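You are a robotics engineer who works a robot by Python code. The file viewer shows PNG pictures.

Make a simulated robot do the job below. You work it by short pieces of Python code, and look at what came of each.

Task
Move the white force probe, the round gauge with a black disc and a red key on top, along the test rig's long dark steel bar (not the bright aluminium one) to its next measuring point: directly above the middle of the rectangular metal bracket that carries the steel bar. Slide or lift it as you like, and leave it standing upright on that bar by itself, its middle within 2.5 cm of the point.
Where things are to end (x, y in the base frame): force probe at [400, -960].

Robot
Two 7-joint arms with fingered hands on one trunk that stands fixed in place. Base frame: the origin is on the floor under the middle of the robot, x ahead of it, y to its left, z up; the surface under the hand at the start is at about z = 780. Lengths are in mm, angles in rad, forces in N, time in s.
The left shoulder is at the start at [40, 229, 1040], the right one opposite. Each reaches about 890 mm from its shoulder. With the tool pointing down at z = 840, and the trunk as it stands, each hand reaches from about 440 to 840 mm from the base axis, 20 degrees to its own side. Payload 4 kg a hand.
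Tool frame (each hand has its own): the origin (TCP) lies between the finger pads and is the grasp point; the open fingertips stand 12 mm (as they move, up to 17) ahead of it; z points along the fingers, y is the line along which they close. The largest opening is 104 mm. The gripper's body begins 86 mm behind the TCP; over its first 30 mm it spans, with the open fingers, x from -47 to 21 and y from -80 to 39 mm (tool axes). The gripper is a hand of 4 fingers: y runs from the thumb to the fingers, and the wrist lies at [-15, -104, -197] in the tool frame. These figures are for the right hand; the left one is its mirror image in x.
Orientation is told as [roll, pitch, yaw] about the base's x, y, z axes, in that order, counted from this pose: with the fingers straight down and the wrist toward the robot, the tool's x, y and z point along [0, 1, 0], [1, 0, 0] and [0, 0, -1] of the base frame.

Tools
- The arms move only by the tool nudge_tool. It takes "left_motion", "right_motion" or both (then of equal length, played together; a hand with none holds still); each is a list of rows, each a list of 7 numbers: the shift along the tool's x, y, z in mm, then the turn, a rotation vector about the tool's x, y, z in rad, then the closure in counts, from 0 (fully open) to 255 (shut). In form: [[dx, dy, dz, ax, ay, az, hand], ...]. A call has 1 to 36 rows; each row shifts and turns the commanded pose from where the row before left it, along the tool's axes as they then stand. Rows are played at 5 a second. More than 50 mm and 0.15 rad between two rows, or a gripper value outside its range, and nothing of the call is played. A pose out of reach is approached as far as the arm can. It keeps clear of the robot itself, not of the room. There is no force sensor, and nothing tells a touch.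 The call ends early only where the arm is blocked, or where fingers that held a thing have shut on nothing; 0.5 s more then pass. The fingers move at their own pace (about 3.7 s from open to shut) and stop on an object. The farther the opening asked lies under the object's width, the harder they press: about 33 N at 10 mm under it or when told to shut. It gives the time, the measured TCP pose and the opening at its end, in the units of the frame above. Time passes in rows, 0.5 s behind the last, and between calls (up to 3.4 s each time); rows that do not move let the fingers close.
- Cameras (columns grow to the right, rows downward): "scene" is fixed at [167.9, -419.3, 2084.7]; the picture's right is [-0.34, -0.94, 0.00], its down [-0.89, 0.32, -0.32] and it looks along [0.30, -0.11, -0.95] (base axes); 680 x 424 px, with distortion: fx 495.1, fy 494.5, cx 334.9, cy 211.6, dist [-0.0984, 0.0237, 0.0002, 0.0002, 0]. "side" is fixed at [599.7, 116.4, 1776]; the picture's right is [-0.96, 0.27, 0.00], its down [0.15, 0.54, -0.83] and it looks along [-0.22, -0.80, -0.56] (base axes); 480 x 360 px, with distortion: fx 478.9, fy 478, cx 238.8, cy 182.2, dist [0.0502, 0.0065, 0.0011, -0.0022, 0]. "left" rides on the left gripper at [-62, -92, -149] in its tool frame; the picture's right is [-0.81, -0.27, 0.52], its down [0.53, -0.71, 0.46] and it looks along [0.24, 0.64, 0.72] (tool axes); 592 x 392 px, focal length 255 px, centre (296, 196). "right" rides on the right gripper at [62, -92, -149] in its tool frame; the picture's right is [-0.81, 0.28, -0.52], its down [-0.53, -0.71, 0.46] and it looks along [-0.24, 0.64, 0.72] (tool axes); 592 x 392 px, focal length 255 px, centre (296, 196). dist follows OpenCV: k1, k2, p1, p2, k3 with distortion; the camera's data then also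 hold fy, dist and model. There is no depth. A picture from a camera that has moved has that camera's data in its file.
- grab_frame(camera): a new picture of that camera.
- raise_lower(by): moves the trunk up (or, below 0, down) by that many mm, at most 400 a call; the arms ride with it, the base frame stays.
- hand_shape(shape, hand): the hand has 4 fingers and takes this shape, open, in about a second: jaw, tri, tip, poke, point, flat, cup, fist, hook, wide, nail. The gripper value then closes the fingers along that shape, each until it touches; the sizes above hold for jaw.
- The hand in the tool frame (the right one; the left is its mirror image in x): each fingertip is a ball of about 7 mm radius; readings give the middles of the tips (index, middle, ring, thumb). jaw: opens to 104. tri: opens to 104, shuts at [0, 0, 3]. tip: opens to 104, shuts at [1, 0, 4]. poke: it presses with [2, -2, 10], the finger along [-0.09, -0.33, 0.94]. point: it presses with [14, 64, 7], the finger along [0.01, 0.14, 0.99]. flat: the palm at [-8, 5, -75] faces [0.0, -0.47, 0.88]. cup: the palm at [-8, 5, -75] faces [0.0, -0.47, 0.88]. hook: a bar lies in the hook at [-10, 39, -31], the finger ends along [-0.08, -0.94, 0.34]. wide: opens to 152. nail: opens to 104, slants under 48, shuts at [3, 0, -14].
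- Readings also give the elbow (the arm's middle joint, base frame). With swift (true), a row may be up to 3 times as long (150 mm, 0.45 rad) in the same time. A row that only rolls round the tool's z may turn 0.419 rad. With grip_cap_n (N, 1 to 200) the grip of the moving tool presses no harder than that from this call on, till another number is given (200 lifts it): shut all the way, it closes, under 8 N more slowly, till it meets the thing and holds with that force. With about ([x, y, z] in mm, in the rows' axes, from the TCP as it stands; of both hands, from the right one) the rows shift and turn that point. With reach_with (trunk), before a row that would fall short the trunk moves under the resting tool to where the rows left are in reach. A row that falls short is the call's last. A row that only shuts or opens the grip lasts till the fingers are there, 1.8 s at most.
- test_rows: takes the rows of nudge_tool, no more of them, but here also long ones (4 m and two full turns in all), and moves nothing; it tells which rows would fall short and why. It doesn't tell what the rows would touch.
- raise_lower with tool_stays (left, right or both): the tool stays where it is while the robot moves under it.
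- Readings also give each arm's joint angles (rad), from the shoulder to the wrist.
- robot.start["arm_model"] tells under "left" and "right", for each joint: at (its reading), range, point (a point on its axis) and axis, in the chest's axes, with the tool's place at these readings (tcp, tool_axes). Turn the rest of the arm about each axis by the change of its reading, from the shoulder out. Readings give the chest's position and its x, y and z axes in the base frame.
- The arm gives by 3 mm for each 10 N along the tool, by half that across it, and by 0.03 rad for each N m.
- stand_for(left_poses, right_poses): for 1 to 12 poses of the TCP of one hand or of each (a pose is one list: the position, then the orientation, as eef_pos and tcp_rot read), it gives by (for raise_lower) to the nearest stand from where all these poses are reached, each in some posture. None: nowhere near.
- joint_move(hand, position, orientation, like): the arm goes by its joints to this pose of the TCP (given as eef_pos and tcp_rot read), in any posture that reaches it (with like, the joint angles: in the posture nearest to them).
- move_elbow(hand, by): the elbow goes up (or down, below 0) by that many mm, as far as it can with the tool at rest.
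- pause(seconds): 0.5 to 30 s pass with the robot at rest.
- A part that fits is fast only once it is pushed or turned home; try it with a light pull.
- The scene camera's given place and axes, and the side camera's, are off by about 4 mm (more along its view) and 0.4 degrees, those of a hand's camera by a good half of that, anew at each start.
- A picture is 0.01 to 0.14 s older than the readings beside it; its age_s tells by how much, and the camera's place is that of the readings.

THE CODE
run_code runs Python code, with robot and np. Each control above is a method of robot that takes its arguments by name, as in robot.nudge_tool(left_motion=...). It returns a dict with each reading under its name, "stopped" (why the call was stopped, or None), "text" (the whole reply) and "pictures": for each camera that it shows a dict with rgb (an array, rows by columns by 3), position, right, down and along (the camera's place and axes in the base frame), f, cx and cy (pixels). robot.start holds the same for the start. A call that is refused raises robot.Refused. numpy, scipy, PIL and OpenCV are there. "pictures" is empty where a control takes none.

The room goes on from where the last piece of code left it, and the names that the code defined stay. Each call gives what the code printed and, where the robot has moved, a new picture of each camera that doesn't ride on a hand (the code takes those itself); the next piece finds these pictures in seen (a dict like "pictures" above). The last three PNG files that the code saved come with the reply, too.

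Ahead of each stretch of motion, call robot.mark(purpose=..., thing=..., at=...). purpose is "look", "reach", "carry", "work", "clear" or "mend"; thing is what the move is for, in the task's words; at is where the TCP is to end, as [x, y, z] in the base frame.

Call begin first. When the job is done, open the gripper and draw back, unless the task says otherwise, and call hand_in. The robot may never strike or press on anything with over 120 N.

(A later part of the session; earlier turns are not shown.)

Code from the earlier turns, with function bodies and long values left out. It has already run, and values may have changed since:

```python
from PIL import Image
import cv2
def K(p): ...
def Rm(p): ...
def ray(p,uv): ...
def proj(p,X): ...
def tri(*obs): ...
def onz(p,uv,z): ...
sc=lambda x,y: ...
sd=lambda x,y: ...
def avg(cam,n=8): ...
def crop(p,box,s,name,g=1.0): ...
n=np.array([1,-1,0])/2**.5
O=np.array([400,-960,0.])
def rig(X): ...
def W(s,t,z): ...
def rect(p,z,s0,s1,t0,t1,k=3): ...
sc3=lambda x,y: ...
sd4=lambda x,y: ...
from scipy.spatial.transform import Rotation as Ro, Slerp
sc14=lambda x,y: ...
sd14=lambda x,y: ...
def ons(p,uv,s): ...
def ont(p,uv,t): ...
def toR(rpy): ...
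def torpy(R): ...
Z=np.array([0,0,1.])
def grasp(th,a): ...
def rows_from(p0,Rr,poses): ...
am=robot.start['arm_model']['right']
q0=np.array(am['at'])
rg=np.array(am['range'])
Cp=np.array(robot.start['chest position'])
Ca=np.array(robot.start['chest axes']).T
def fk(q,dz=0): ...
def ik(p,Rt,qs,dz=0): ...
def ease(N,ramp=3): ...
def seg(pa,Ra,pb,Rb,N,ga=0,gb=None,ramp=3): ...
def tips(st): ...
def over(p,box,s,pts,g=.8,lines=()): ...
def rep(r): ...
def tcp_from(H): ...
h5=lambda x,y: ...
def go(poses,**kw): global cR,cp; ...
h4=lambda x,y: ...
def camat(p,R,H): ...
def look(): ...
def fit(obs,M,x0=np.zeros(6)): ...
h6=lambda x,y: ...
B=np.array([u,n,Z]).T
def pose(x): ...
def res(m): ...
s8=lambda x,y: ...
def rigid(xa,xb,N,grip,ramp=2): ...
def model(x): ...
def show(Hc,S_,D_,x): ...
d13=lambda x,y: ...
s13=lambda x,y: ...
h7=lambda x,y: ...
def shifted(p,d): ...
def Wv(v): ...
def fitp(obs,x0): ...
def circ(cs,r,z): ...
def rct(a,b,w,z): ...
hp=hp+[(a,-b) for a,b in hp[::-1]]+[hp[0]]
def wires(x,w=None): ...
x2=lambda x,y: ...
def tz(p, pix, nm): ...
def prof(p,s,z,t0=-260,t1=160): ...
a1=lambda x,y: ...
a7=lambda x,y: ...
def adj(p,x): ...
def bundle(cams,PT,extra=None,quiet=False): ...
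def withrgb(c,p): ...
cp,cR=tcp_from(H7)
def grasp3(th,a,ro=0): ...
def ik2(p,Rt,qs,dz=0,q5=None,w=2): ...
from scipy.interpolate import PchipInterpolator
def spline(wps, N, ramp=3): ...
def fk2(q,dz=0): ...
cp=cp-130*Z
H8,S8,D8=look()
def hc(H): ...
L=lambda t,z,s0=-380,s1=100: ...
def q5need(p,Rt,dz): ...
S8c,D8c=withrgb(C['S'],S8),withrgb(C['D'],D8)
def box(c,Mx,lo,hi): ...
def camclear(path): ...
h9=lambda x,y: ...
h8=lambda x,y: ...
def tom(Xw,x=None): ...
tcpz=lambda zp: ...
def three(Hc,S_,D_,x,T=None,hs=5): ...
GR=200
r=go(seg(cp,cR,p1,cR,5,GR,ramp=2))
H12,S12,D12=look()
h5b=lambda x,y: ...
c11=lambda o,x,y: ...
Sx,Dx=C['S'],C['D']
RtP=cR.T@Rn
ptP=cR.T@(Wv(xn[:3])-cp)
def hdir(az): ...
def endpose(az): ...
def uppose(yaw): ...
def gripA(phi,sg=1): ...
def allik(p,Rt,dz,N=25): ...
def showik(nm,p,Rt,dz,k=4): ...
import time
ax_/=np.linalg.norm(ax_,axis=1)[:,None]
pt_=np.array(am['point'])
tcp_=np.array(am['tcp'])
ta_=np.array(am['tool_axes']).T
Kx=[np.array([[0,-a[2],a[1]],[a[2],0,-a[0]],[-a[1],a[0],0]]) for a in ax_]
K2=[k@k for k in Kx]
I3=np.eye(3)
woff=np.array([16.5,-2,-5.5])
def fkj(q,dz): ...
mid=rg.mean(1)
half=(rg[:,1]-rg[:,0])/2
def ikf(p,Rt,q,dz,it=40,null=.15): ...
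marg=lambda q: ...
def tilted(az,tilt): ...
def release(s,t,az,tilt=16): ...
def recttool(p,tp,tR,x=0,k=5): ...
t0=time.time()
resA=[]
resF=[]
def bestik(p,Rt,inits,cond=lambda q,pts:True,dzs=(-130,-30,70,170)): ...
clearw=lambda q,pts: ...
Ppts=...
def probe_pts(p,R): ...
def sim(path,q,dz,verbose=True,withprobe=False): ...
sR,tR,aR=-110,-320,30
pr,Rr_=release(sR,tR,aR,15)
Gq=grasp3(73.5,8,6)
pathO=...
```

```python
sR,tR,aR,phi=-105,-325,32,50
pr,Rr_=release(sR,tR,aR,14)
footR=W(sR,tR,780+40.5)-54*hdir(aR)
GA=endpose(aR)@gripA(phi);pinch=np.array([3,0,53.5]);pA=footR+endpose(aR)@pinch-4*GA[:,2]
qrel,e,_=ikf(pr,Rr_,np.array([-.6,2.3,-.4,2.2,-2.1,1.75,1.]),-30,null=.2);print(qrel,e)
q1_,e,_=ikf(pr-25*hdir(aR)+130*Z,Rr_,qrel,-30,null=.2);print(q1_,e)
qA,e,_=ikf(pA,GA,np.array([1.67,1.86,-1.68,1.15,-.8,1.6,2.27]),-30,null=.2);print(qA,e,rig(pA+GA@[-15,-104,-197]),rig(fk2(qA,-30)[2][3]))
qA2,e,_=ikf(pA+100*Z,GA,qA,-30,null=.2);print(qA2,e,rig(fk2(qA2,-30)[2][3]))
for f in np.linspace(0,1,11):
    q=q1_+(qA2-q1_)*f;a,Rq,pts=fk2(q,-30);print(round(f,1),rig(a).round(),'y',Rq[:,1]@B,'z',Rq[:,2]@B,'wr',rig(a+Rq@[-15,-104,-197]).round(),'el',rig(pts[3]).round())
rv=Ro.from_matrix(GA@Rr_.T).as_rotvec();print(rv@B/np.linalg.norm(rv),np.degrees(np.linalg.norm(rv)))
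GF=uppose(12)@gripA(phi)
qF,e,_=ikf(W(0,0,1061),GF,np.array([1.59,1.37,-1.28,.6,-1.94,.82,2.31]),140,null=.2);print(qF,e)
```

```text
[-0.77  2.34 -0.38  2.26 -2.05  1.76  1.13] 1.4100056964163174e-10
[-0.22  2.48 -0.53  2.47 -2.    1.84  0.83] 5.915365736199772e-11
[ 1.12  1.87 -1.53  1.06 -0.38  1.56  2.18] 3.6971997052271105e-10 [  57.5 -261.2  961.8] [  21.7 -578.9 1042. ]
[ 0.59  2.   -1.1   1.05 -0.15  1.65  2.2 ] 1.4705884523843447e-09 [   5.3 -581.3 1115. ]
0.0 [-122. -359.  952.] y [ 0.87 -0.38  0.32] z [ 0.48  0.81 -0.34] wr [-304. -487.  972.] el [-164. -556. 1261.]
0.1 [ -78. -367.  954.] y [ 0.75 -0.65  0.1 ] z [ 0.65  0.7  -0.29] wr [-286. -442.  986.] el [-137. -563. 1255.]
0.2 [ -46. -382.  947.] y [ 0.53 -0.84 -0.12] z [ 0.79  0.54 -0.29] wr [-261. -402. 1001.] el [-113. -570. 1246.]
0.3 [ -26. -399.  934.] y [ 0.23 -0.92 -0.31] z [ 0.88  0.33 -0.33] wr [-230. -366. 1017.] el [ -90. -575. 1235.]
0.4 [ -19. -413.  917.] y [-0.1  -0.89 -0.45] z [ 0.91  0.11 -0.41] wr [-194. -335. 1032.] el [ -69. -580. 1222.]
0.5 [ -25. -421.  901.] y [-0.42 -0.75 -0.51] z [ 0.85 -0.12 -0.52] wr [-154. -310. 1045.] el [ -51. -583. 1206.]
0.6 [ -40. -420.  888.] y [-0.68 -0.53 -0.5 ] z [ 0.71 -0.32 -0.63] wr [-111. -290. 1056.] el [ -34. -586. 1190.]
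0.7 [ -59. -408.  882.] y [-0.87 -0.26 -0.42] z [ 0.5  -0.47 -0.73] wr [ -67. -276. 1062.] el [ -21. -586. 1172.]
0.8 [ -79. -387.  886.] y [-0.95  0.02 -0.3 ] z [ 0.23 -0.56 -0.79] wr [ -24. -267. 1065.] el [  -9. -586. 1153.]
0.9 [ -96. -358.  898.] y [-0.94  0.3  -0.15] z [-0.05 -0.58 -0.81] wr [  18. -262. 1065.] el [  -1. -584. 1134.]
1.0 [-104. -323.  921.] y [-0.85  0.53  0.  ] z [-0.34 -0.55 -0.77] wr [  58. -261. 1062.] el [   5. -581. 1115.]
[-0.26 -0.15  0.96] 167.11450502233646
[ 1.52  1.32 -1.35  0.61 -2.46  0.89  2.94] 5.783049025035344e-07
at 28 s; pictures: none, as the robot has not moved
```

```python
def sweep(pa,Ra,pb,Rb,N,ga,gb,hover):
    rv=Ro.from_matrix(Rb@Ra.T).as_rotvec();an=np.linalg.norm(rv)
    if rv[2]>0: rv=rv/an*(an-2*np.pi)
    f=ease(N,3);k=[0]+[h[0] for h in hover]+[1];Pp=PchipInterpolator(k,np.array([pa]+[h[1] for h in hover]+[pb])@B)(np.clip(f,0,1))@B.T
    return [(Pp[i],Ro.from_rotvec(rv*f[i]).as_matrix()@Ra,ga+(gb-ga)*f[i]) for i in range(N)]
back=spline([(pr,Rr_,50),(pr-25*hdir(aR)+12*Z,Rr_,50),(pr-25*hdir(aR)+105*Z,Rr_,50)],6)
sw=sweep(back[-1][0],Rr_,pA+90*Z,GA,27,50,85,[(.15,W(-105,-360,955)),(.5,W(-70,-380,950)),(.85,W(-100,-340,935))])
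q=sim(back+sw+seg(pA+90*Z,GA,pA,GA,3),qrel,-30)
GF=uppose(18)@gripA(phi)
up=[(pA+170*Z,GA,0)]
car=spline([(pA+170*Z,GA,0),(W(-70,-270,1100),Slerp([0,1],Ro.from_matrix([GA,GF]))(.5).as_matrix(),0),(W(-15,-100,1110),GF,0),(W(0,0,1085),GF,0),(W(0,0,1061),GF,0)],20)
print();q=sim(car,q,140)
sh=lambda path,d:[(p-d*Z,R,g_) for p,R,g_ in path]
chain=pathO[1:14:3]+[(W(-120,-270,850),grasp3(70,0,-15),0)]+sh([(W(-120,-270,850),grasp3(70,0,-15),0),(pr,Rr_,0)]+back[2::3]+sw[2::3]+[(pA,GA,0)],100)+sh(car[1::2],270)
print(len(chain),robot.test_rows(right_motion=rows_from(cp,cR,chain))['text'])
```

```text
0 [-114. -346.  825.] [-0.77  2.35 -0.37  2.29 -2.03  1.78  1.15] 0.0 elb [-213. -464. 1158.] wr [-296. -474.  845.] 817 805 
1 [-122. -359.  835.] [-0.75  2.36 -0.36  2.35 -2.    1.81  1.17] 0.0 elb [-216. -467. 1165.] wr [-304. -487.  854.] 825 814 
2 [-122. -359.  858.] [-0.65  2.4  -0.41  2.38 -1.99  1.79  1.13] 0.0 elb [-214. -481. 1189.] wr [-304. -487.  878.] 850 837 
3 [-122. -359.  890.] [-0.52  2.46 -0.46  2.42 -1.98  1.77  1.06] 0.0 elb [-210. -504. 1221.] wr [-304. -487.  910.] 882 870 
4 [-122. -359.  916.] [-0.42  2.5  -0.5   2.45 -1.97  1.76  0.99] 0.0 elb [-204. -525. 1244.] wr [-304. -487.  936.] 905 896 
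5 [-122. -359.  927.] [-0.37  2.51 -0.51  2.46 -1.97  1.77  0.95] 0.0 elb [-198. -535. 1252.] wr [-304. -487.  947.] 915 907 
6 [-121. -359.  930.] [-0.36  2.5  -0.5   2.44 -1.94  1.78  0.94] 0.0 elb [-193. -535. 1252.] wr [-307. -481.  949.] 916 909 
7 [-118. -359.  936.] [-0.34  2.49 -0.48  2.39 -1.87  1.81  0.93] 0.0 elb [-189. -536. 1251.] wr [-312. -468.  955.] 921 915 
8 [-114. -360.  945.] [-0.33  2.49 -0.45  2.32 -1.75  1.83  0.91] 0.0 elb [-187. -537. 1251.] wr [-319. -445.  965.] 928 924 
9 [-109. -360.  952.] [-0.34  2.48 -0.43  2.23 -1.64  1.86  0.91] 0.0 elb [-186. -536. 1250.] wr [-324. -418.  974.] 936 932 
10 [-105. -360.  955.] [-0.35  2.47 -0.41  2.13 -1.53  1.89  0.91] 0.0 elb [-187. -531. 1245.] wr [-325. -390.  980.] 941 937 
11 [-100. -361.  955.] [-0.38  2.45 -0.4   2.03 -1.43  1.91  0.93] 0.0 elb [-188. -526. 1240.] wr [-322. -363.  984.] 944 939 
12 [ -95. -363.  955.] [-0.4   2.44 -0.41  1.94 -1.34  1.92  0.94] 0.0 elb [-188. -521. 1235.] wr [-314. -337.  988.] 948 942 
13 [ -89. -366.  954.] [-0.42  2.43 -0.42  1.84 -1.24  1.94  0.96] 0.0 elb [-188. -516. 1230.] wr [-303. -313.  994.] 953 945 
14 [ -84. -370.  954.] [-0.43  2.42 -0.44  1.75 -1.15  1.95  0.97] 0.0 elb [-187. -513. 1225.] wr [-288. -290. 1000.] 959 949 
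15 [ -79. -373.  953.] [-0.45  2.41 -0.47  1.66 -1.06  1.96  0.98] 0.0 elb [-185. -509. 1220.] wr [-270. -270. 1006.] 966 953 
16 [ -75. -376.  952.] [-0.46  2.39 -0.5   1.57 -0.96  1.98  1.  ] 0.0 elb [-183. -506. 1215.] wr [-249. -251. 1013.] 973 958 
17 [ -72. -378.  951.] [-0.49  2.39 -0.54  1.48 -0.85  1.99  1.  ] 0.2 elb [-184. -502. 1210.] wr [-227. -234. 1020.] 980 963 
18 [ -70. -380.  950.] [-0.52  2.39 -0.6   1.39 -0.73  1.99  0.99] 2.1 elb [-188. -497. 1205.] wr [-204. -218. 1028.] 988 968 
19 [ -70. -380.  950.] [-0.57  2.4  -0.66  1.29 -0.6   1.99  0.98] 6.0 elb [-194. -492. 1199.] wr [-180. -205. 1036.] 995 973 
20 [ -72. -378.  948.] [-0.63  2.4  -0.73  1.2  -0.44  1.99  0.96] 13.8 elb [-201. -484. 1190.] wr [-156. -194. 1043.] 1003 978 
21 [ -75. -374.  947.] [-0.7   2.4  -0.8   1.1  -0.28  1.99  0.96] 27.7 elb [-205. -477. 1179.] wr [-133. -184. 1050.] 1010 983 
22 [ -80. -369.  946.] [-0.74  2.37 -0.85  1.   -0.13  1.99  0.99] 47.6 elb [-201. -471. 1166.] wr [-110. -177. 1056.] 1018 987 
23 [ -84. -364.  944.] [-0.75  2.31 -0.86  0.9  -0.03  1.99  1.09] 68.4 elb [-186. -468. 1155.] wr [ -87. -174. 1062.] 1028 991 
24 [ -89. -357.  942.] [-0.7   2.24 -0.83  0.82  0.04  1.99  1.23] 81.4 elb [-164. -471. 1146.] wr [ -65. -173. 1066.] 1039 994 
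25 [ -94. -351.  940.] [-0.63  2.17 -0.78  0.77  0.08  1.99  1.4 ] 79.9 elb [-140. -477. 1140.] wr [ -43. -176. 1070.] 1038 997 
26 [ -98. -345.  938.] [-0.52  2.12 -0.76  0.77  0.1   1.99  1.56] 62.6 elb [-118. -486. 1139.] wr [ -22. -184. 1072.] 1034 998 
27 [-100. -340.  935.] [-0.39  2.09 -0.8   0.8   0.13  1.99  1.68] 34.1 elb [ -99. -498. 1141.] wr [  -1. -195. 1073.] 1031 998 
28 [-101. -336.  931.] [-0.28  2.08 -0.88  0.85  0.19  1.99  1.76] 0.0 elb [ -84. -510. 1146.] wr [  18. -209. 1071.] 1026 996 
29 [-103. -331.  924.] [-0.17  2.09 -0.98  0.92  0.26  1.88  1.81] 0.0 elb [ -72. -522. 1153.] wr [  35. -227. 1066.] 1019 991 
30 [-104. -327.  917.] [-0.08  2.1  -1.08  0.99  0.32  1.77  1.83] 0.0 elb [ -63. -534. 1160.] wr [  48. -244. 1059.] 1011 985 
31 [-104. -324.  912.] [-0.03  2.12 -1.13  1.04  0.36  1.7   1.84] 0.0 elb [ -57. -542. 1165.] wr [  55. -256. 1054.] 1006 980 
32 [-104. -323.  911.] [-0.01  2.12 -1.15  1.06  0.37  1.68  1.85] 0.0 elb [ -55. -545. 1167.] wr [  58. -261. 1052.] 1004 978 
33 [-104. -323.  890.] [-0.01  2.09 -1.16  1.07  0.36  1.64  1.82] 0.0 elb [ -52. -542. 1157.] wr [  58. -261. 1032.] 984 958 
34 [-104. -323.  841.] [-0.03  2.01 -1.15  1.07  0.34  1.58  1.78] 0.0 elb [ -45. -533. 1132.] wr [  58. -261.  982.] 935 909 
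35 [-104. -323.  821.] [-0.03  1.97 -1.15  1.06  0.33  1.55  1.76] 0.0 elb [ -42. -530. 1119.] wr [  58. -261.  962.] 915 888 

0 [-103. -323.  996.] [-0.02  2.01 -1.17  1.1   0.34  1.53  1.75] 0.0 elb [ -44. -533. 1300.] wr [  56. -265. 1142.] 1095 1067 
1 [-101. -322. 1010.] [-0.    2.08 -1.19  1.17  0.35  1.46  1.74] 0.0 elb [ -49. -542. 1324.] wr [  51. -274. 1166.] 1119 1088 
2 [ -97. -319. 1030.] [ 0.01  2.19 -1.22  1.26  0.35  1.36  1.73] 0.0 elb [ -58. -556. 1356.] wr [  42. -287. 1201.] 1155 1120 
3 [ -92. -312. 1051.] [ 0.02  2.29 -1.23  1.34  0.35  1.25  1.73] 0.0 elb [ -70. -572. 1385.] wr [  31. -299. 1236.] 1190 1152 
4 [ -87. -303. 1069.] [ 0.02  2.38 -1.23  1.4   0.35  1.15  1.73] 0.0 elb [ -84. -585. 1408.] wr [  18. -309. 1266.] 1220 1178 
5 [ -82. -293. 1084.] [ 0.01  2.45 -1.22  1.45  0.35  1.04  1.73] 0.0 elb [ -97. -596. 1426.] wr [   4. -317. 1289.] 1244 1199 
6 [ -76. -282. 1095.] [ 0.    2.51 -1.21  1.5   0.34  0.91  1.74] 0.0 elb [-110. -605. 1440.] wr [ -11. -324. 1304.] 1259 1214 
7 [ -70. -270. 1100.] [-0.01  2.55 -1.19  1.55  0.32  0.78  1.75] 3.8 elb [-119. -610. 1449.] wr [ -26. -330. 1311.] 1267 1221 
8 [ -63. -254. 1103.] [-0.02  2.55 -1.17  1.59  0.28  0.63  1.78] 18.2 elb [-122. -607. 1449.] wr [ -42. -331. 1311.] 1269 1222 
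9 [ -54. -232. 1105.] [-0.05  2.55 -1.14  1.6   0.24  0.49  1.82] 22.7 elb [-130. -600. 1448.] wr [ -56. -325. 1308.] 1267 1221 
10 [ -45. -207. 1107.] [-0.12  2.55 -1.11  1.59  0.21  0.36  1.87] 20.9 elb [-142. -588. 1446.] wr [ -70. -314. 1301.] 1263 1217 
11 [ -36. -178. 1108.] [-0.21  2.55 -1.08  1.56  0.2   0.24  1.91] 16.2 elb [-160. -571. 1441.] wr [ -83. -297. 1291.] 1255 1210 
12 [ -27. -148. 1109.] [-0.33  2.55 -1.05  1.51  0.21  0.12  1.96] 11.5 elb [-182. -549. 1431.] wr [ -96. -278. 1277.] 1245 1201 
13 [ -19. -118. 1110.] [-0.47  2.55 -1.03  1.44  0.25  0.02  2.  ] 9.7 elb [-208. -524. 1414.] wr [-109. -257. 1261.] 1232 1189 
14 [ -13.  -89. 1110.] [-0.61  2.54 -1.02  1.34  0.29 -0.01  2.04] 0.0 elb [-229. -502. 1392.] wr [-115. -232. 1248.] 1222 1180 
15 [  -7.  -50. 1105.] [-0.74  2.47 -1.    1.1   0.33  0.11  2.07] 0.0 elb [-226. -477. 1355.] wr [-109. -193. 1244.] 1216 1176 
16 [  -2.  -14. 1097.] [-0.91  2.38 -0.96  0.83  0.36  0.24  2.13] 0.0 elb [-219. -454. 1307.] wr [-104. -157. 1235.] 1205 1167 
17 [  -0.   -0. 1086.] [-1.02  2.33 -0.94  0.69  0.37  0.3   2.18] 0.0 elb [-212. -445. 1279.] wr [-102. -143. 1224.] 1193 1156 
18 [   0.   -0. 1070.] [-1.04  2.32 -0.91  0.7   0.37  0.27  2.18] 0.0 elb [-212. -444. 1273.] wr [-102. -143. 1208.] 1177 1140 
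19 [   0.   -0. 1061.] [-1.06  2.31 -0.89  0.71  0.36  0.25  2.18] 0.0 elb [-212. -443. 1269.] wr [-102. -143. 1199.] 1168 1132 
30 right hand would fall short: row 16, 17, 18, 19, 20 (row 16: joint 2, 6 at its end (1 is at the shoulder); short by 12.0 mm and 0.279 rad; another posture of the arm reaches the last pose; with reach_with the robot looks for a place from which the rows are in reach)
right fingertips at the last pose, as now bent (base frame): [[431.0, -975.0, 784.0], [426.0, -984.0, 798.0], [420.0, -991.0, 812.0], [362.0, -944.0, 788.0]]
at 28 s; pictures: scene, side
```

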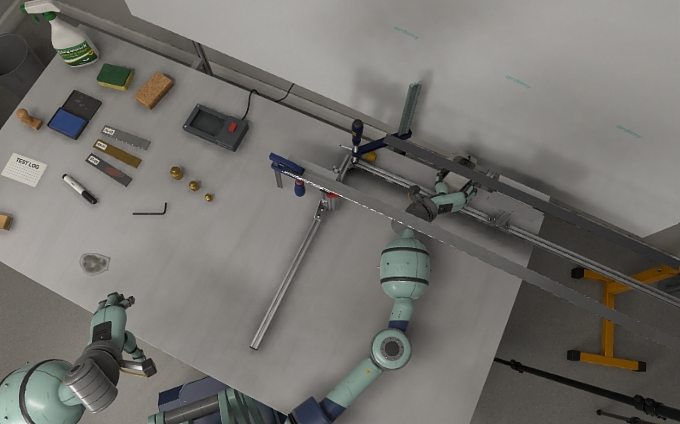

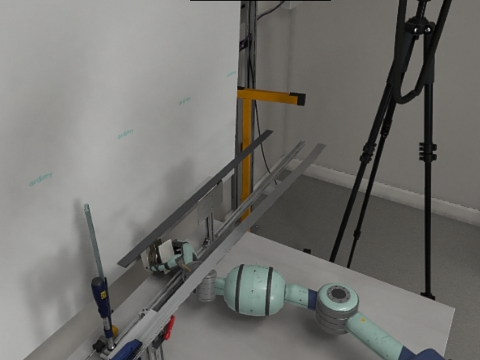

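```python
def jsweep(pa,Ra,qa,pb,Rb,qb,N,ga,gb,dz,bump=50):
    qa,e1,_=ikf(pa,Ra,np.array(qa,float),dz,null=0);qb,e2,_=ikf(pb,Rb,np.array(qb,float),dz,null=0);assert e1+e2<1
    out=[]
    for f in ease(N,3):
        a,Rq,_=fk2(qa+(qb-qa)*f,dz);out.append((a+bump*Z*np.sin(np.pi*min(f,1)**1.8),Ro.from_matrix(Rq).as_matrix(),ga+(gb-ga)*f))
    out[-1]=(pb,Rb,gb);return out
sw=jsweep(back[-1][0],Rr_,[-.4,2.45,-.5,2.45,-2,1.8,.95],pA+100*Z,GA,[.59,2,-1.1,1.05,-.15,1.65,2.2],30,50,85,-30)
q=sim(back[-1:]+sw+seg(pA+100*Z,GA,pA,GA,3),qrel,-30)
A=np.array(rows_from(*back[-1][:2],sw));print(np.linalg.norm(A[:,3:6],axis=1).max())
chain=pathO[1:14:3]+[(W(-120,-270,850),grasp3(70,0,-15),0)]+sh([(W(-120,-270,850),grasp3(70,0,-15),0),(pr,Rr_,0)]+back[2::3]+sw[2::3]+[(pA,GA,0)],100)+sh(car[1::2],270)
print(len(chain),robot.test_rows(right_motion=rows_from(cp,cR,chain))['text'])
```

```text
0 [-122. -359.  927.] [-0.38  2.53 -0.51  2.46 -1.97  1.75  0.95] 0.0 elb [-202. -535. 1254.] wr [-304. -487.  947.] 915 907 
1 [-118. -359.  928.] [-0.36  2.51 -0.52  2.44 -1.96  1.77  0.96] 0.0 elb [-194. -536. 1252.] wr [-303. -483.  948.] 916 908 
2 [-108. -360.  931.] [-0.33  2.49 -0.53  2.42 -1.93  1.78  0.98] 0.0 elb [-184. -538. 1251.] wr [-300. -473.  951.] 917 910 
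3 [ -94. -362.  934.] [-0.29  2.46 -0.55  2.37 -1.87  1.78  1.01] 0.0 elb [-172. -541. 1250.] wr [-294. -458.  957.] 921 914 
4 [ -79. -366.  938.] [-0.25  2.45 -0.57  2.32 -1.8   1.78  1.05] 0.0 elb [-160. -546. 1249.] wr [-287. -442.  964.] 927 919 
5 [ -65. -371.  940.] [-0.21  2.43 -0.59  2.27 -1.73  1.78  1.09] 0.0 elb [-150. -550. 1249.] wr [-279. -426.  972.] 934 925 
6 [ -53. -377.  942.] [-0.18  2.42 -0.62  2.22 -1.66  1.77  1.13] 0.0 elb [-140. -555. 1249.] wr [-270. -411.  981.] 942 931 
7 [ -43. -383.  943.] [-0.14  2.41 -0.64  2.17 -1.59  1.76  1.17] 0.0 elb [-132. -559. 1248.] wr [-261. -396.  990.] 951 937 
8 [ -34. -389.  943.] [-0.11  2.4  -0.66  2.11 -1.52  1.75  1.21] 0.0 elb [-124. -564. 1248.] wr [-250. -383. 1000.] 960 944 
9 [ -28. -396.  943.] [-0.07  2.4  -0.68  2.06 -1.45  1.75  1.25] 0.0 elb [-117. -568. 1247.] wr [-239. -369. 1011.] 970 951 
10 [ -23. -402.  942.] [-0.05  2.39 -0.7   2.01 -1.37  1.74  1.29] 0.0 elb [-110. -572. 1247.] wr [-226. -357. 1021.] 981 958 
11 [ -19. -408.  941.] [-0.02  2.38 -0.72  1.96 -1.3   1.74  1.33] 0.0 elb [-104. -576. 1246.] wr [-214. -345. 1032.] 992 965 
12 [ -18. -413.  940.] [ 0.01  2.38 -0.74  1.9  -1.22  1.73  1.36] 0.0 elb [ -98. -579. 1244.] wr [-200. -334. 1043.] 1004 972 
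13 [ -18. -417.  938.] [ 0.03  2.37 -0.76  1.85 -1.14  1.73  1.4 ] 0.0 elb [ -93. -582. 1243.] wr [-186. -324. 1053.] 1015 979 
14 [ -20. -420.  937.] [ 0.05  2.36 -0.78  1.79 -1.07  1.73  1.44] 0.0 elb [ -88. -584. 1241.] wr [-171. -315. 1064.] 1027 986 
15 [ -23. -422.  935.] [ 0.07  2.36 -0.8   1.74 -0.99  1.73  1.47] 0.0 elb [ -83. -586. 1239.] wr [-156. -307. 1073.] 1038 993 
16 [ -28. -423.  934.] [ 0.09  2.35 -0.82  1.68 -0.91  1.73  1.51] 0.0 elb [ -78. -587. 1236.] wr [-141. -299. 1082.] 1049 999 
17 [ -33. -422.  933.] [ 0.11  2.33 -0.83  1.63 -0.83  1.73  1.55] 0.0 elb [ -74. -588. 1233.] wr [-125. -292. 1090.] 1059 1005 
18 [ -40. -420.  932.] [ 0.12  2.32 -0.85  1.57 -0.75  1.73  1.6 ] 0.0 elb [ -69. -588. 1229.] wr [-109. -286. 1096.] 1069 1010 
19 [ -47. -417.  931.] [ 0.14  2.31 -0.87  1.52 -0.67  1.73  1.64] 0.0 elb [ -64. -588. 1224.] wr [ -93. -281. 1102.] 1075 1014 
20 [ -54. -412.  930.] [ 0.15  2.29 -0.89  1.46 -0.59  1.73  1.68] 0.0 elb [ -60. -587. 1219.] wr [ -76. -276. 1106.] 1075 1018 
21 [ -62. -406.  929.] [ 0.16  2.27 -0.9   1.41 -0.51  1.72  1.73] 0.0 elb [ -55. -586. 1213.] wr [ -60. -272. 1108.] 1074 1019 
22 [ -70. -398.  928.] [ 0.18  2.25 -0.92  1.36 -0.44  1.72  1.78] 0.0 elb [ -50. -584. 1207.] wr [ -44. -269. 1108.] 1072 1020 
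23 [ -77. -389.  926.] [ 0.2   2.22 -0.94  1.31 -0.36  1.71  1.82] 0.0 elb [ -45. -583. 1199.] wr [ -28. -266. 1106.] 1067 1019 
24 [ -84. -380.  925.] [ 0.22  2.2  -0.97  1.26 -0.29  1.7   1.87] 0.0 elb [ -40. -581. 1191.] wr [ -12. -264. 1103.] 1061 1017 
25 [ -90. -369.  924.] [ 0.24  2.17 -0.99  1.22 -0.21  1.69  1.91] 0.0 elb [ -34. -579. 1182.] wr [   3. -263. 1097.] 1053 1013 
26 [ -95. -357.  923.] [ 0.26  2.14 -1.02  1.17 -0.14  1.68  1.96] 0.0 elb [ -29. -577. 1172.] wr [  18. -262. 1090.] 1043 1008 
27 [-100. -345.  922.] [ 0.29  2.11 -1.05  1.13 -0.07  1.67  2.  ] 0.0 elb [ -24. -574. 1162.] wr [  33. -261. 1080.] 1032 1001 
28 [-102. -334.  921.] [ 0.31  2.08 -1.08  1.09 -0.    1.66  2.03] 0.0 elb [ -19. -573. 1152.] wr [  46. -261. 1071.] 1022 995 
29 [-104. -326.  921.] [ 0.33  2.06 -1.09  1.06  0.04  1.65  2.05] 0.0 elb [ -16. -571. 1145.] wr [  54. -261. 1064.] 1015 990 
30 [-104. -323.  921.] [ 0.34  2.05 -1.1   1.05  0.06  1.65  2.06] 0.0 elb [ -16. -571. 1142.] wr [  58. -261. 1062.] 1012 988 
31 [-104. -323.  898.] [ 0.34  2.03 -1.14  1.07  0.05  1.61  2.03] 0.0 elb [ -14. -567. 1134.] wr [  58. -261. 1039.] 989 966 
32 [-104. -323.  843.] [ 0.36  1.95 -1.21  1.07  0.05  1.55  1.96] 0.0 elb [ -11. -557. 1109.] wr [  58. -261.  984.] 935 911 
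33 [-104. -323.  821.] [ 0.36  1.92 -1.24  1.06  0.06  1.52  1.93] 0.0 elb [ -11. -552. 1097.] wr [  58. -261.  962.] 913 888 
0.13664217065413656
31 every row is in reach
right fingertips at the last pose, as now bent (base frame): [[431.0, -975.0, 784.0], [426.0, -984.0, 797.0], [420.0, -991.0, 812.0], [362.0, -944.0, 788.0]]
at 28 s; pictures: scene, side
```

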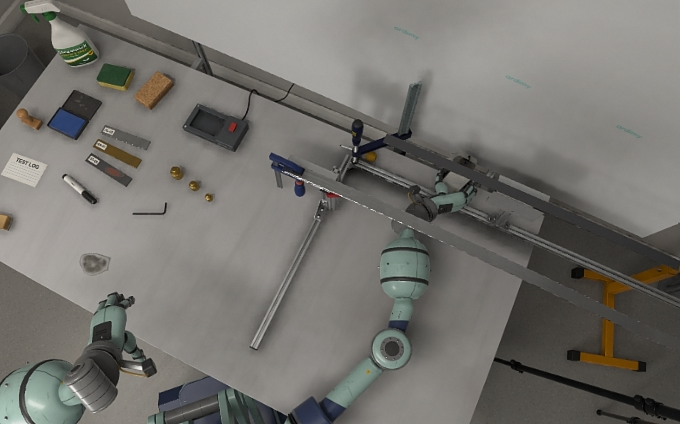

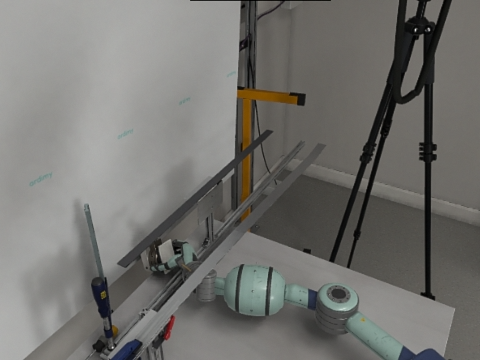

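```python
robot.mark(purpose='mend',thing='force probe',at=pr.round().tolist())
pathO=spline([(cp,cR,GR),(W(-140,28,847),grasp3(69,8.5,-1),GR),(W(-139,-2,849),grasp3(73,8,5),GR),(W(-139,-40,848.5),Gq,GR),(W(-138,-90,848),Gq,GR),(W(-126,-190,850),grasp3(71,6,-7),GR),(W(-114,-285,848),grasp3(70,-5,-18),GR)],21)
print(camclear(pathO))
r=go(pathO);print(rig(r['right_elbow']))
def held():
    return np.r_[(cp+cR@ptP-O)@B,Ro.from_matrix(B.T@cR@RtP).as_rotvec()]
H13,S13,D13=look();H13c=hc(camat(cp,cR,H13))
three(H13c,S13,D13,held())
```

```text
[7, 7, 7, 7, 7]
tcp [-114.2 -284.8  846.6] cmd [-114. -285.  848.] roterr [0.15 0.11 0.1 ] w 68.3 None
[array([ -82.6, -277.6,  861.4]), array([ -77.6, -285.5,  844.3]), array([ -76.3, -292.4,  831. ]), array([-152.8, -282.1,  832.3])]
[0.6, 2.147, -1.091, 2.423, -2.847, 1.759, 0.202] [[6.9, 34.7, 4.1], [-12.6, 34.3, 3.0], [-27.2, 31.6, 1.3], [-1.1, -41.0, 4.3]] [12.1, -0.8, 909.4] 32.3
[  11.4 -614.4 1053.1]
tcp by cam [-116.2 -284.3  845.3]
S origin [373 248]
D origin [231 247]
at 32 s; pictures: scene, side, a.png, b.png, c.png
```

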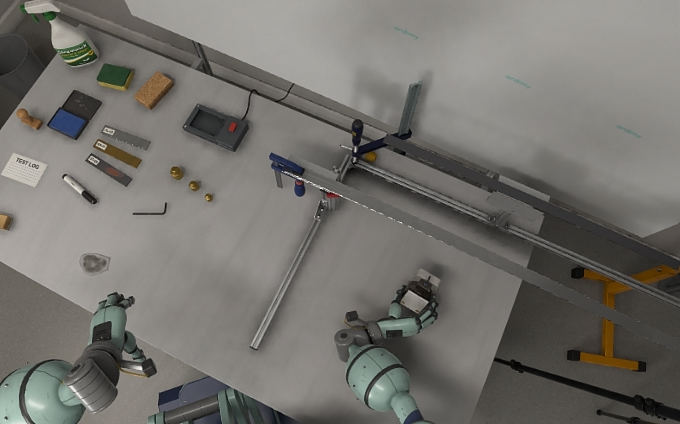

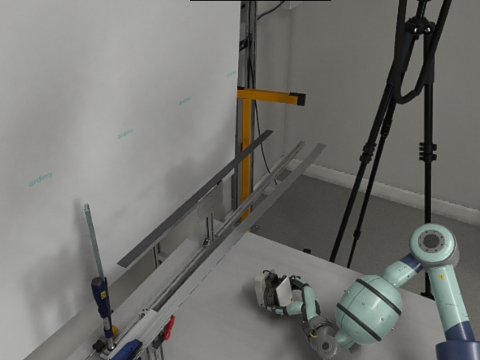

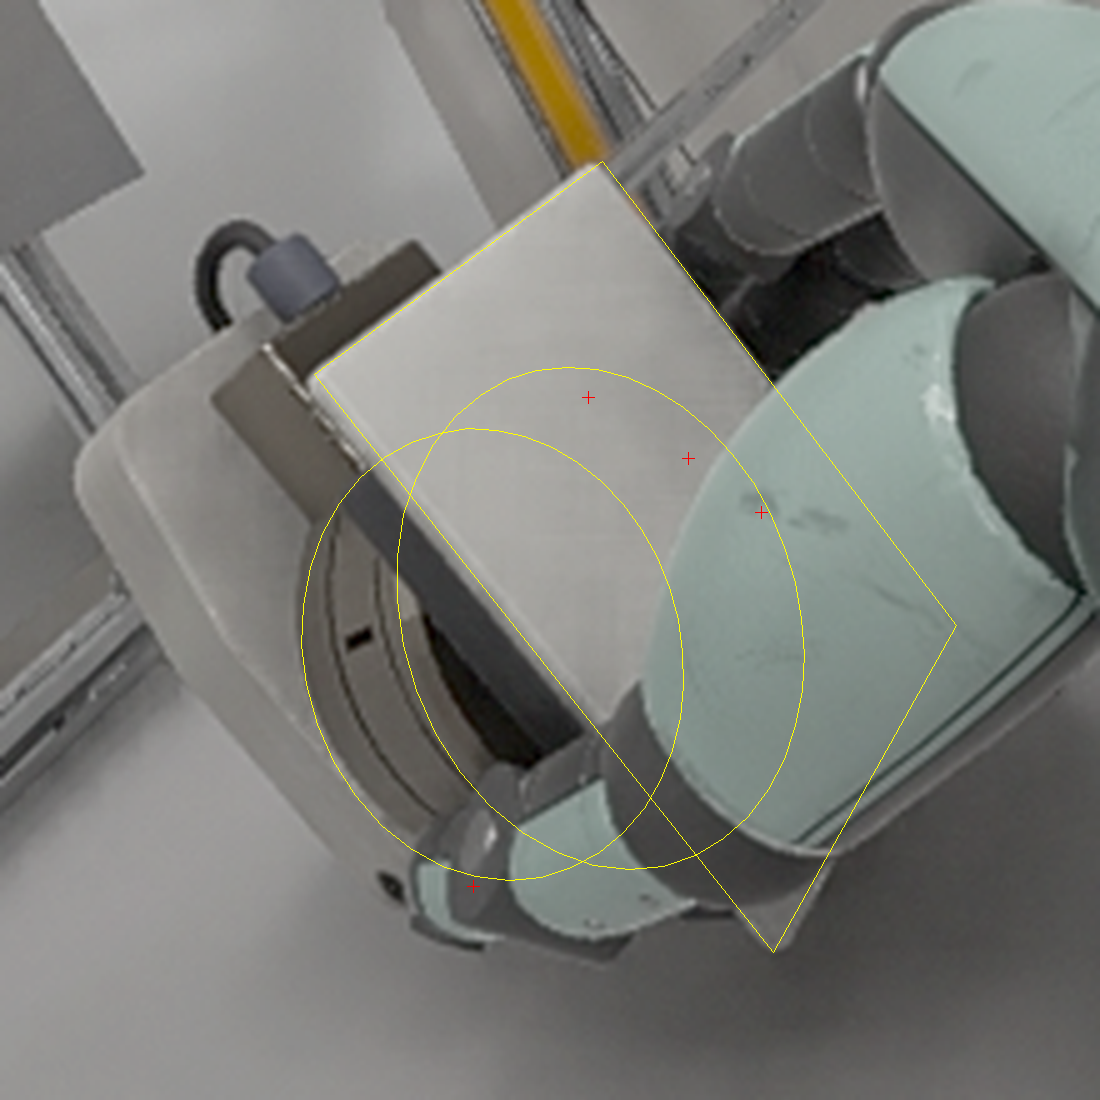

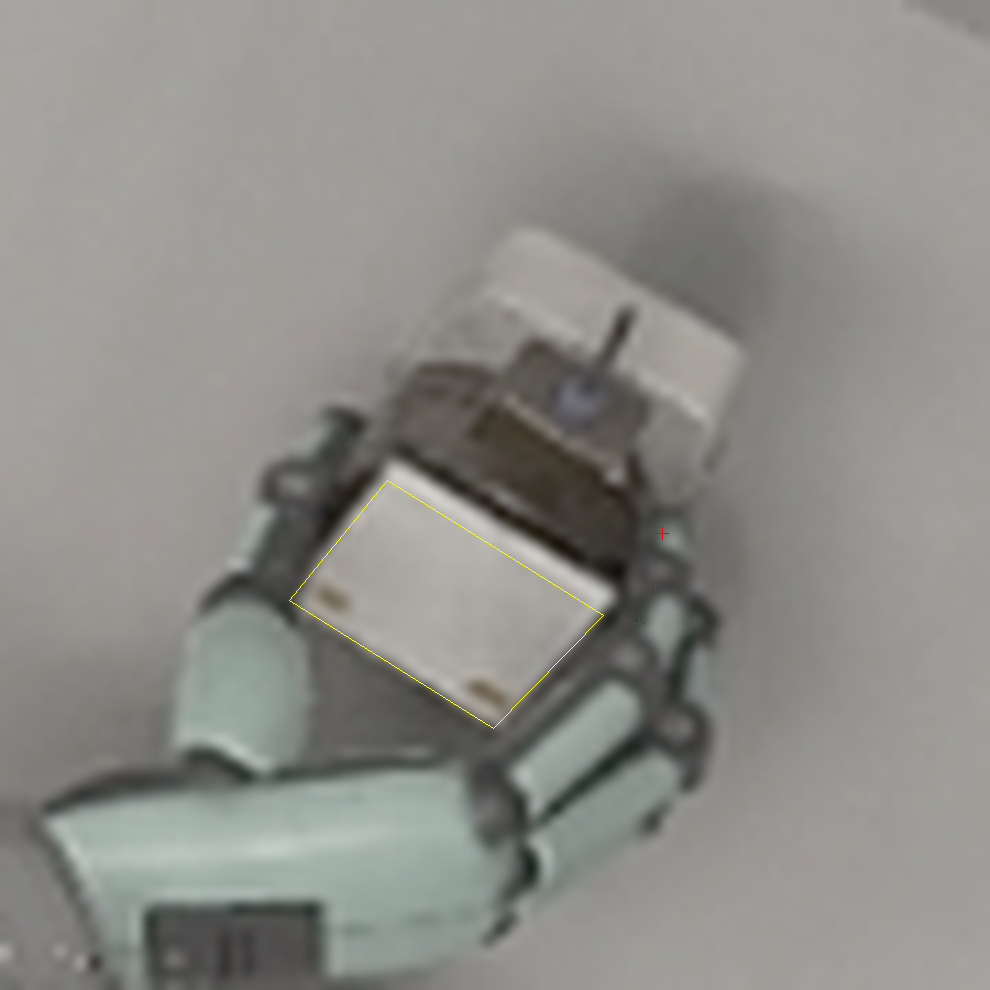

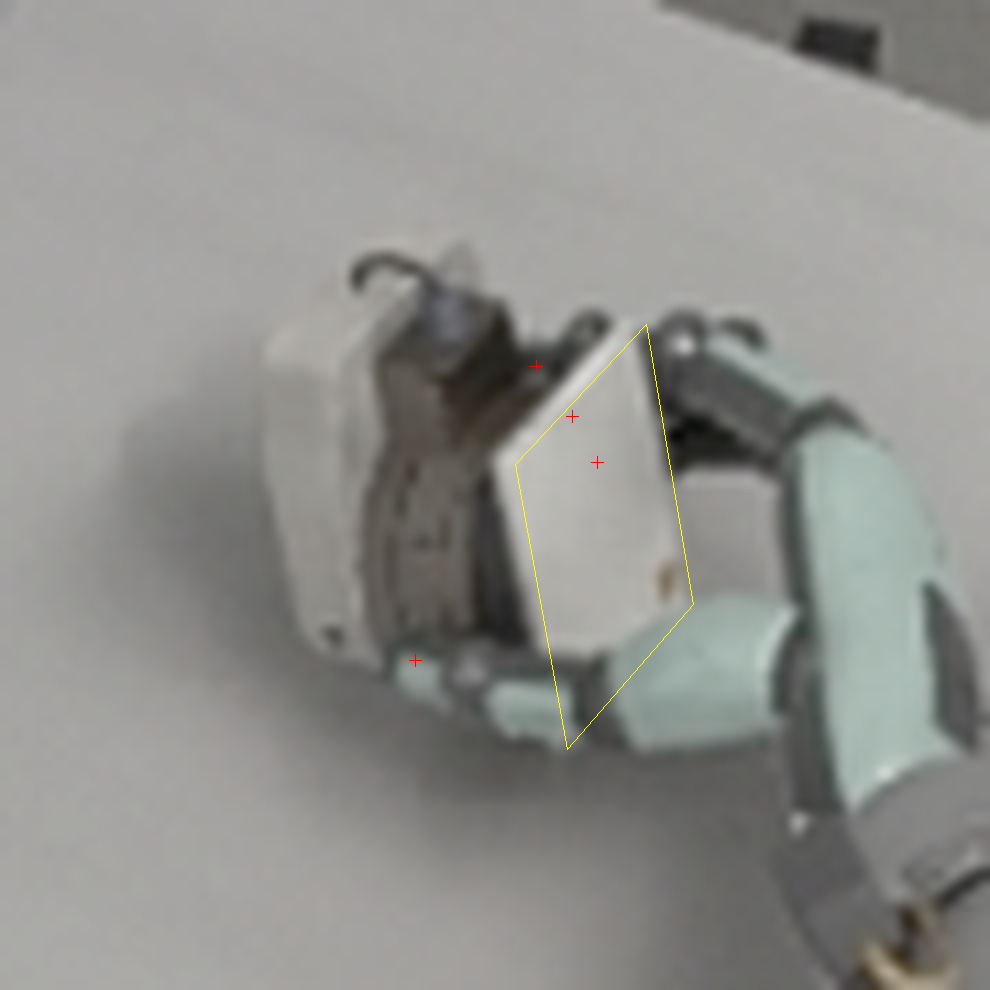

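```python
r=robot.raise_lower(by=100,tool_stays='right');rep(r);print(r['right_joint angles'],r['chest position'],r['text'].split('\n')[-1])
assert r['stopped'] is None
pr,Rr_=release(sR,tR,aR,12);pr=pr-.5*Z
path=spline([(cp,cR,GR),(pr+12*Z+5*n,Rr_,GR),(pr+5*Z,Rr_,GR)],9)+[(pr+2*Z,Rr_,GR),(pr,Rr_,GR)]
sim(path,r['right_joint angles'],-30,withprobe=True)
r=go(path);print(rig(r['right_elbow']))
H14,S14,D14=look();H14c=hc(camat(cp,cR,H14))
three(H14c,S14,D14,held())
```

```text
tcp [-114.6 -285.   846.2] cmd [-114. -285.  848.] roterr [0.11 0.07 0.12] w 68.4 None
[array([ -83. , -277.9,  861. ]), array([ -78. , -285.8,  843.9]), array([ -76.7, -292.6,  830.6]), array([-153.6, -281.8,  832.5])]
[-0.059, 2.039, -0.885, 2.327, -2.866, 1.808, 0.654] [14.2, -1.7, 1009.6] chest axes: [[0.9999, 0.0, -0.0135], [0.0, 1.0, 0.0004], [0.0135, -0.0004, 0.9999]]
0 [-114. -286.  848.] [-0.08  2.06 -0.88  2.34 -2.83  1.81  0.67] 0.0 elb [ -62. -528. 1150.] wr [-228. -477.  871.] 829 830 low 806 overrail 0
1 [-113. -290.  848.] [-0.11  2.05 -0.83  2.33 -2.79  1.85  0.68] 0.0 elb [ -65. -524. 1146.] wr [-235. -476.  870.] 828 829 low 806 overrail 0
2 [-112. -297.  847.] [-0.14  2.03 -0.77  2.33 -2.72  1.92  0.68] 0.0 elb [ -66. -519. 1138.] wr [-246. -474.  868.] 825 827 low 805 overrail 0
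3 [-111. -305.  845.] [-0.18  2.   -0.7   2.32 -2.64  1.99  0.69] 0.5 elb [ -67. -513. 1128.] wr [-258. -472.  864.] 822 824 low 804 overrail 0
4 [-110. -313.  842.] [-0.33  2.02 -0.58  2.31 -2.51  1.99  0.78] 13.1 elb [ -85. -501. 1129.] wr [-269. -469.  859.] 820 820 low 801 overrail 0
5 [-110. -323.  839.] [-0.5   2.09 -0.46  2.29 -2.34  1.99  0.9 ] 6.3 elb [-116. -486. 1136.] wr [-280. -466.  854.] 819 815 low 798 overrail 0
6 [-109. -331.  835.] [-0.6   2.13 -0.39  2.27 -2.22  1.99  0.98] 0.3 elb [-139. -476. 1138.] wr [-289. -464.  848.] 816 810 low 794 overrail 0
7 [-109. -337.  830.] [-0.66  2.16 -0.35  2.26 -2.17  1.97  1.03] 0.0 elb [-150. -471. 1136.] wr [-292. -465.  843.] 813 804 low 789 overrail 0
8 [-109. -339.  826.] [-0.69  2.18 -0.35  2.26 -2.15  1.95  1.06] 0.0 elb [-159. -468. 1136.] wr [-292. -467.  838.] 810 800 low 785 overrail 0
9 [-109. -339.  823.] [-0.72  2.2  -0.34  2.26 -2.13  1.93  1.08] 0.0 elb [-167. -465. 1136.] wr [-292. -467.  836.] 808 797 low 782 overrail 0
10 [-109. -339.  821.] [-0.75  2.22 -0.34  2.25 -2.12  1.91  1.1 ] 0.0 elb [-174. -463. 1137.] wr [-292. -467.  834.] 807 795 low 780 overrail 0
tcp [-110.6 -341.5  820.2] cmd [-109.3 -339.3  820.8] roterr [-0.07 -0.21  0.2 ] w 67.9 None
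[array([ -79.6, -348.6,  836.3]), array([ -77.3, -356.1,  820.2]), array([ -78.6, -363.9,  805.6]), array([-144.5, -322.9,  806.1])]
[-0.754, 2.197, -0.312, 2.244, -2.129, 1.927, 1.098] [[6.9, 34.7, 4.1], [-11.0, 34.4, 3.9], [-27.2, 31.6, 1.3], [0.2, -41.0, 3.4]] [14.1, -1.3, 1009.8] 37.1
[-171.9 -459.8 1133.8]
tcp by cam [-110.3 -338.7  819.3]
S origin [365 270]
D origin [250 261]
at 37 s; pictures: scene, side, a.png, b.png, c.png
```

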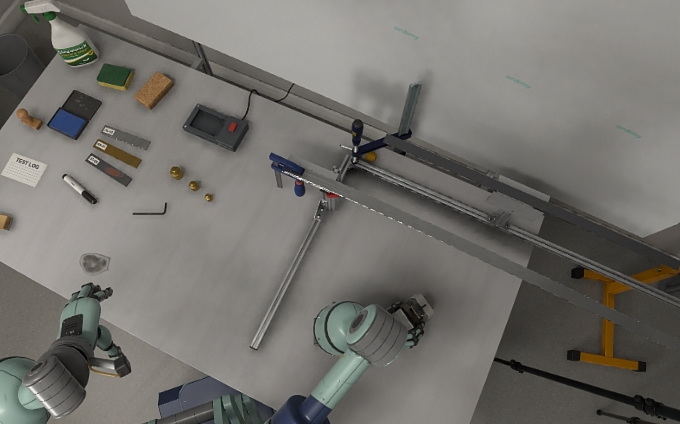

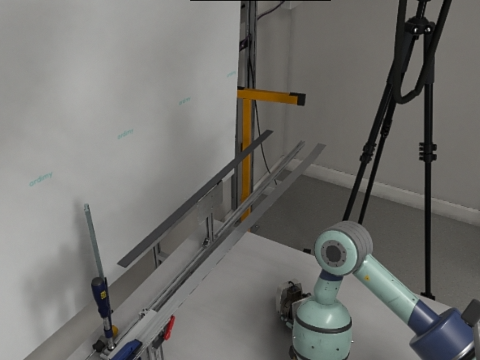

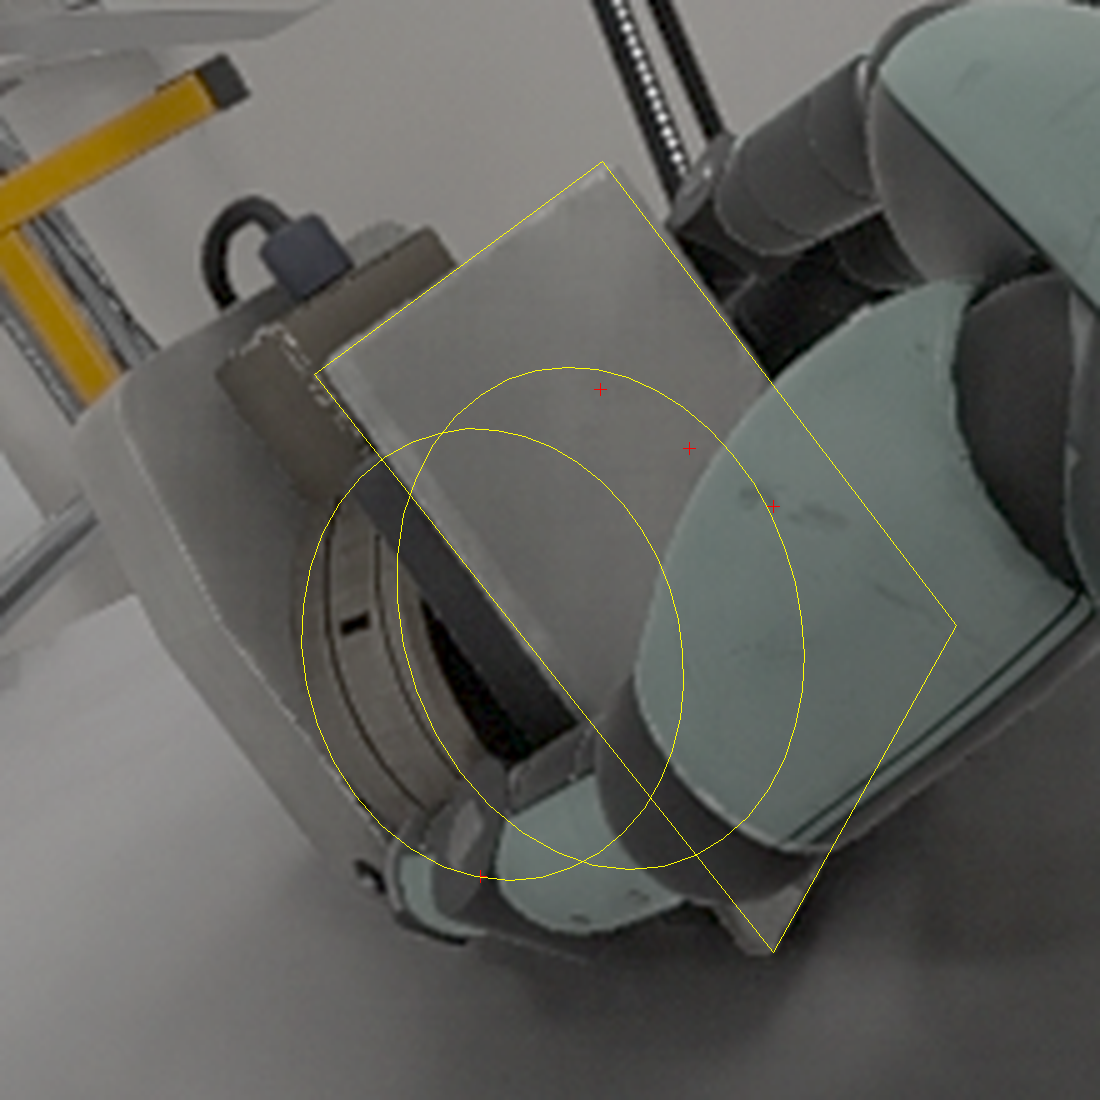

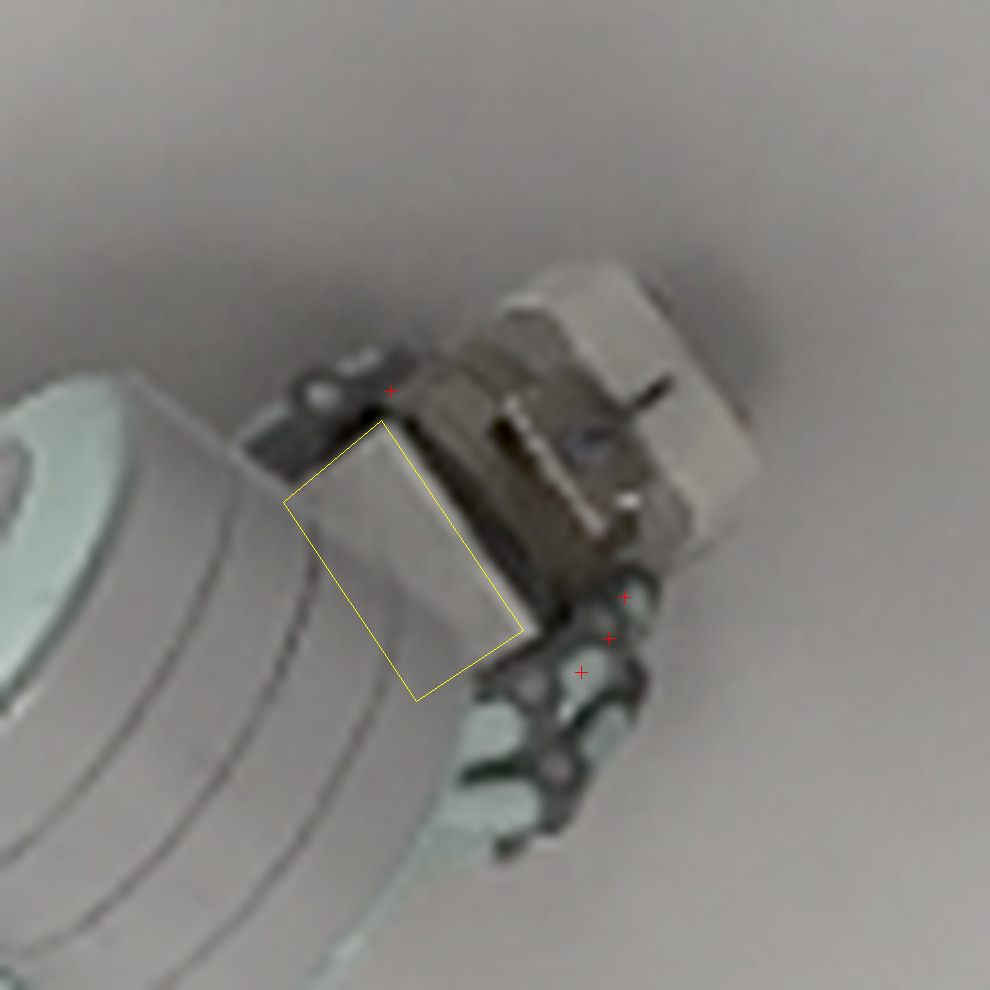

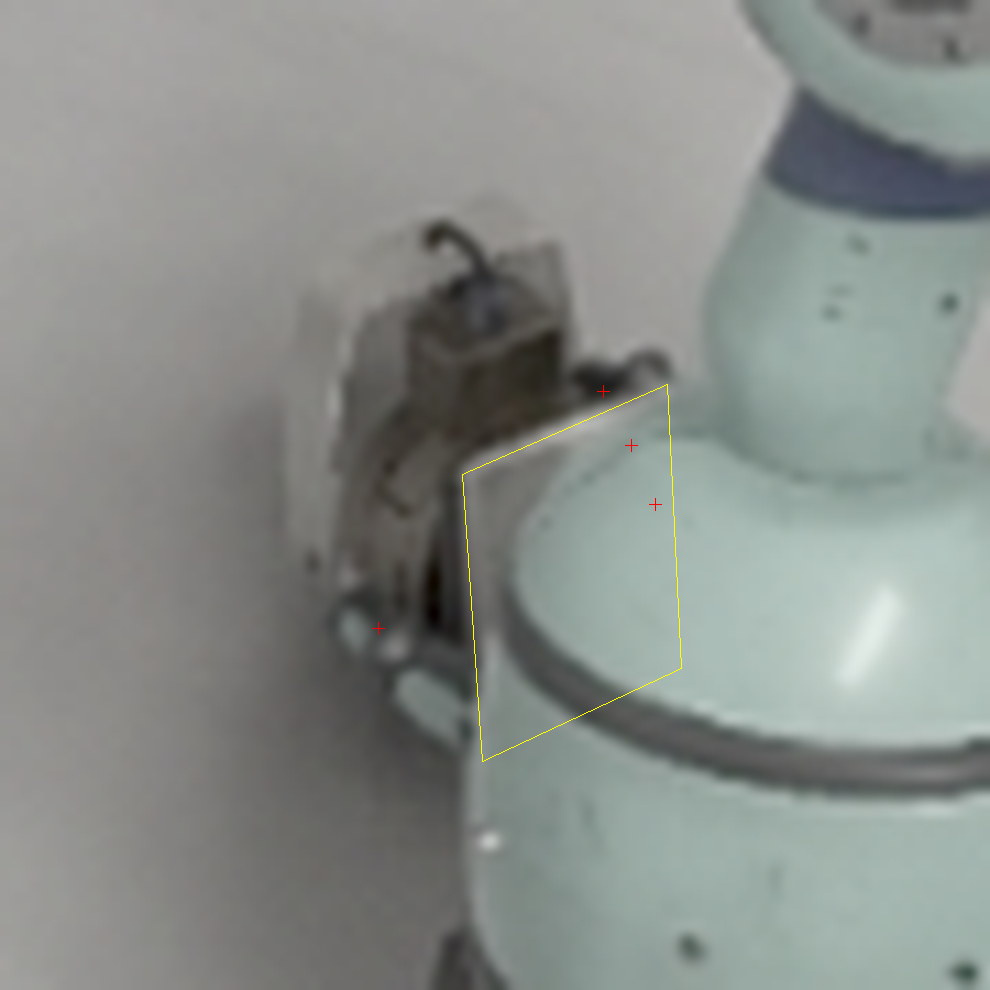

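```python
pb=cp-6*hdir(aR)
r=go([(cp,cR,160),(cp,cR,150),(cp,cR,142),(cp,cR,134),(cp-2*hdir(aR),cR,120),(cp-4*hdir(aR),cR,106),(pb,cR,92)])
H15,S15,D15=look();H15c=hc(camat(cp,cR,H15))
xe=np.r_[(footR-O)@B,Ro.from_matrix(B.T@endpose(aR)).as_rotvec()]
three(H15c,S15,D15,xe)
```

```text
tcp [-113.4 -344.9  820.6] cmd [-112.4 -344.4  820.8] roterr [-0.01 -0.07  0.33] w 96.3 None
[array([ -66.3, -359.7,  842.2]), array([ -61.1, -367.8,  827.5]), array([ -59.7, -377.2,  812.8]), array([-161.8, -321.4,  801.9])]
[-0.805, 2.283, -0.318, 2.26, -2.066, 1.854, 1.162] [[6.0, 53.4, 3.7], [-11.3, 56.2, 4.0], [-28.6, 56.3, 1.4], [0.4, -56.9, 2.0]] [14.1, -1.3, 1009.6] 39.8
tcp by cam [-111.9 -344.9  817.9]
S origin [362 272]
D origin [252 265]
at 40 s; pictures: scene, side, a.png, b.png, c.png
```

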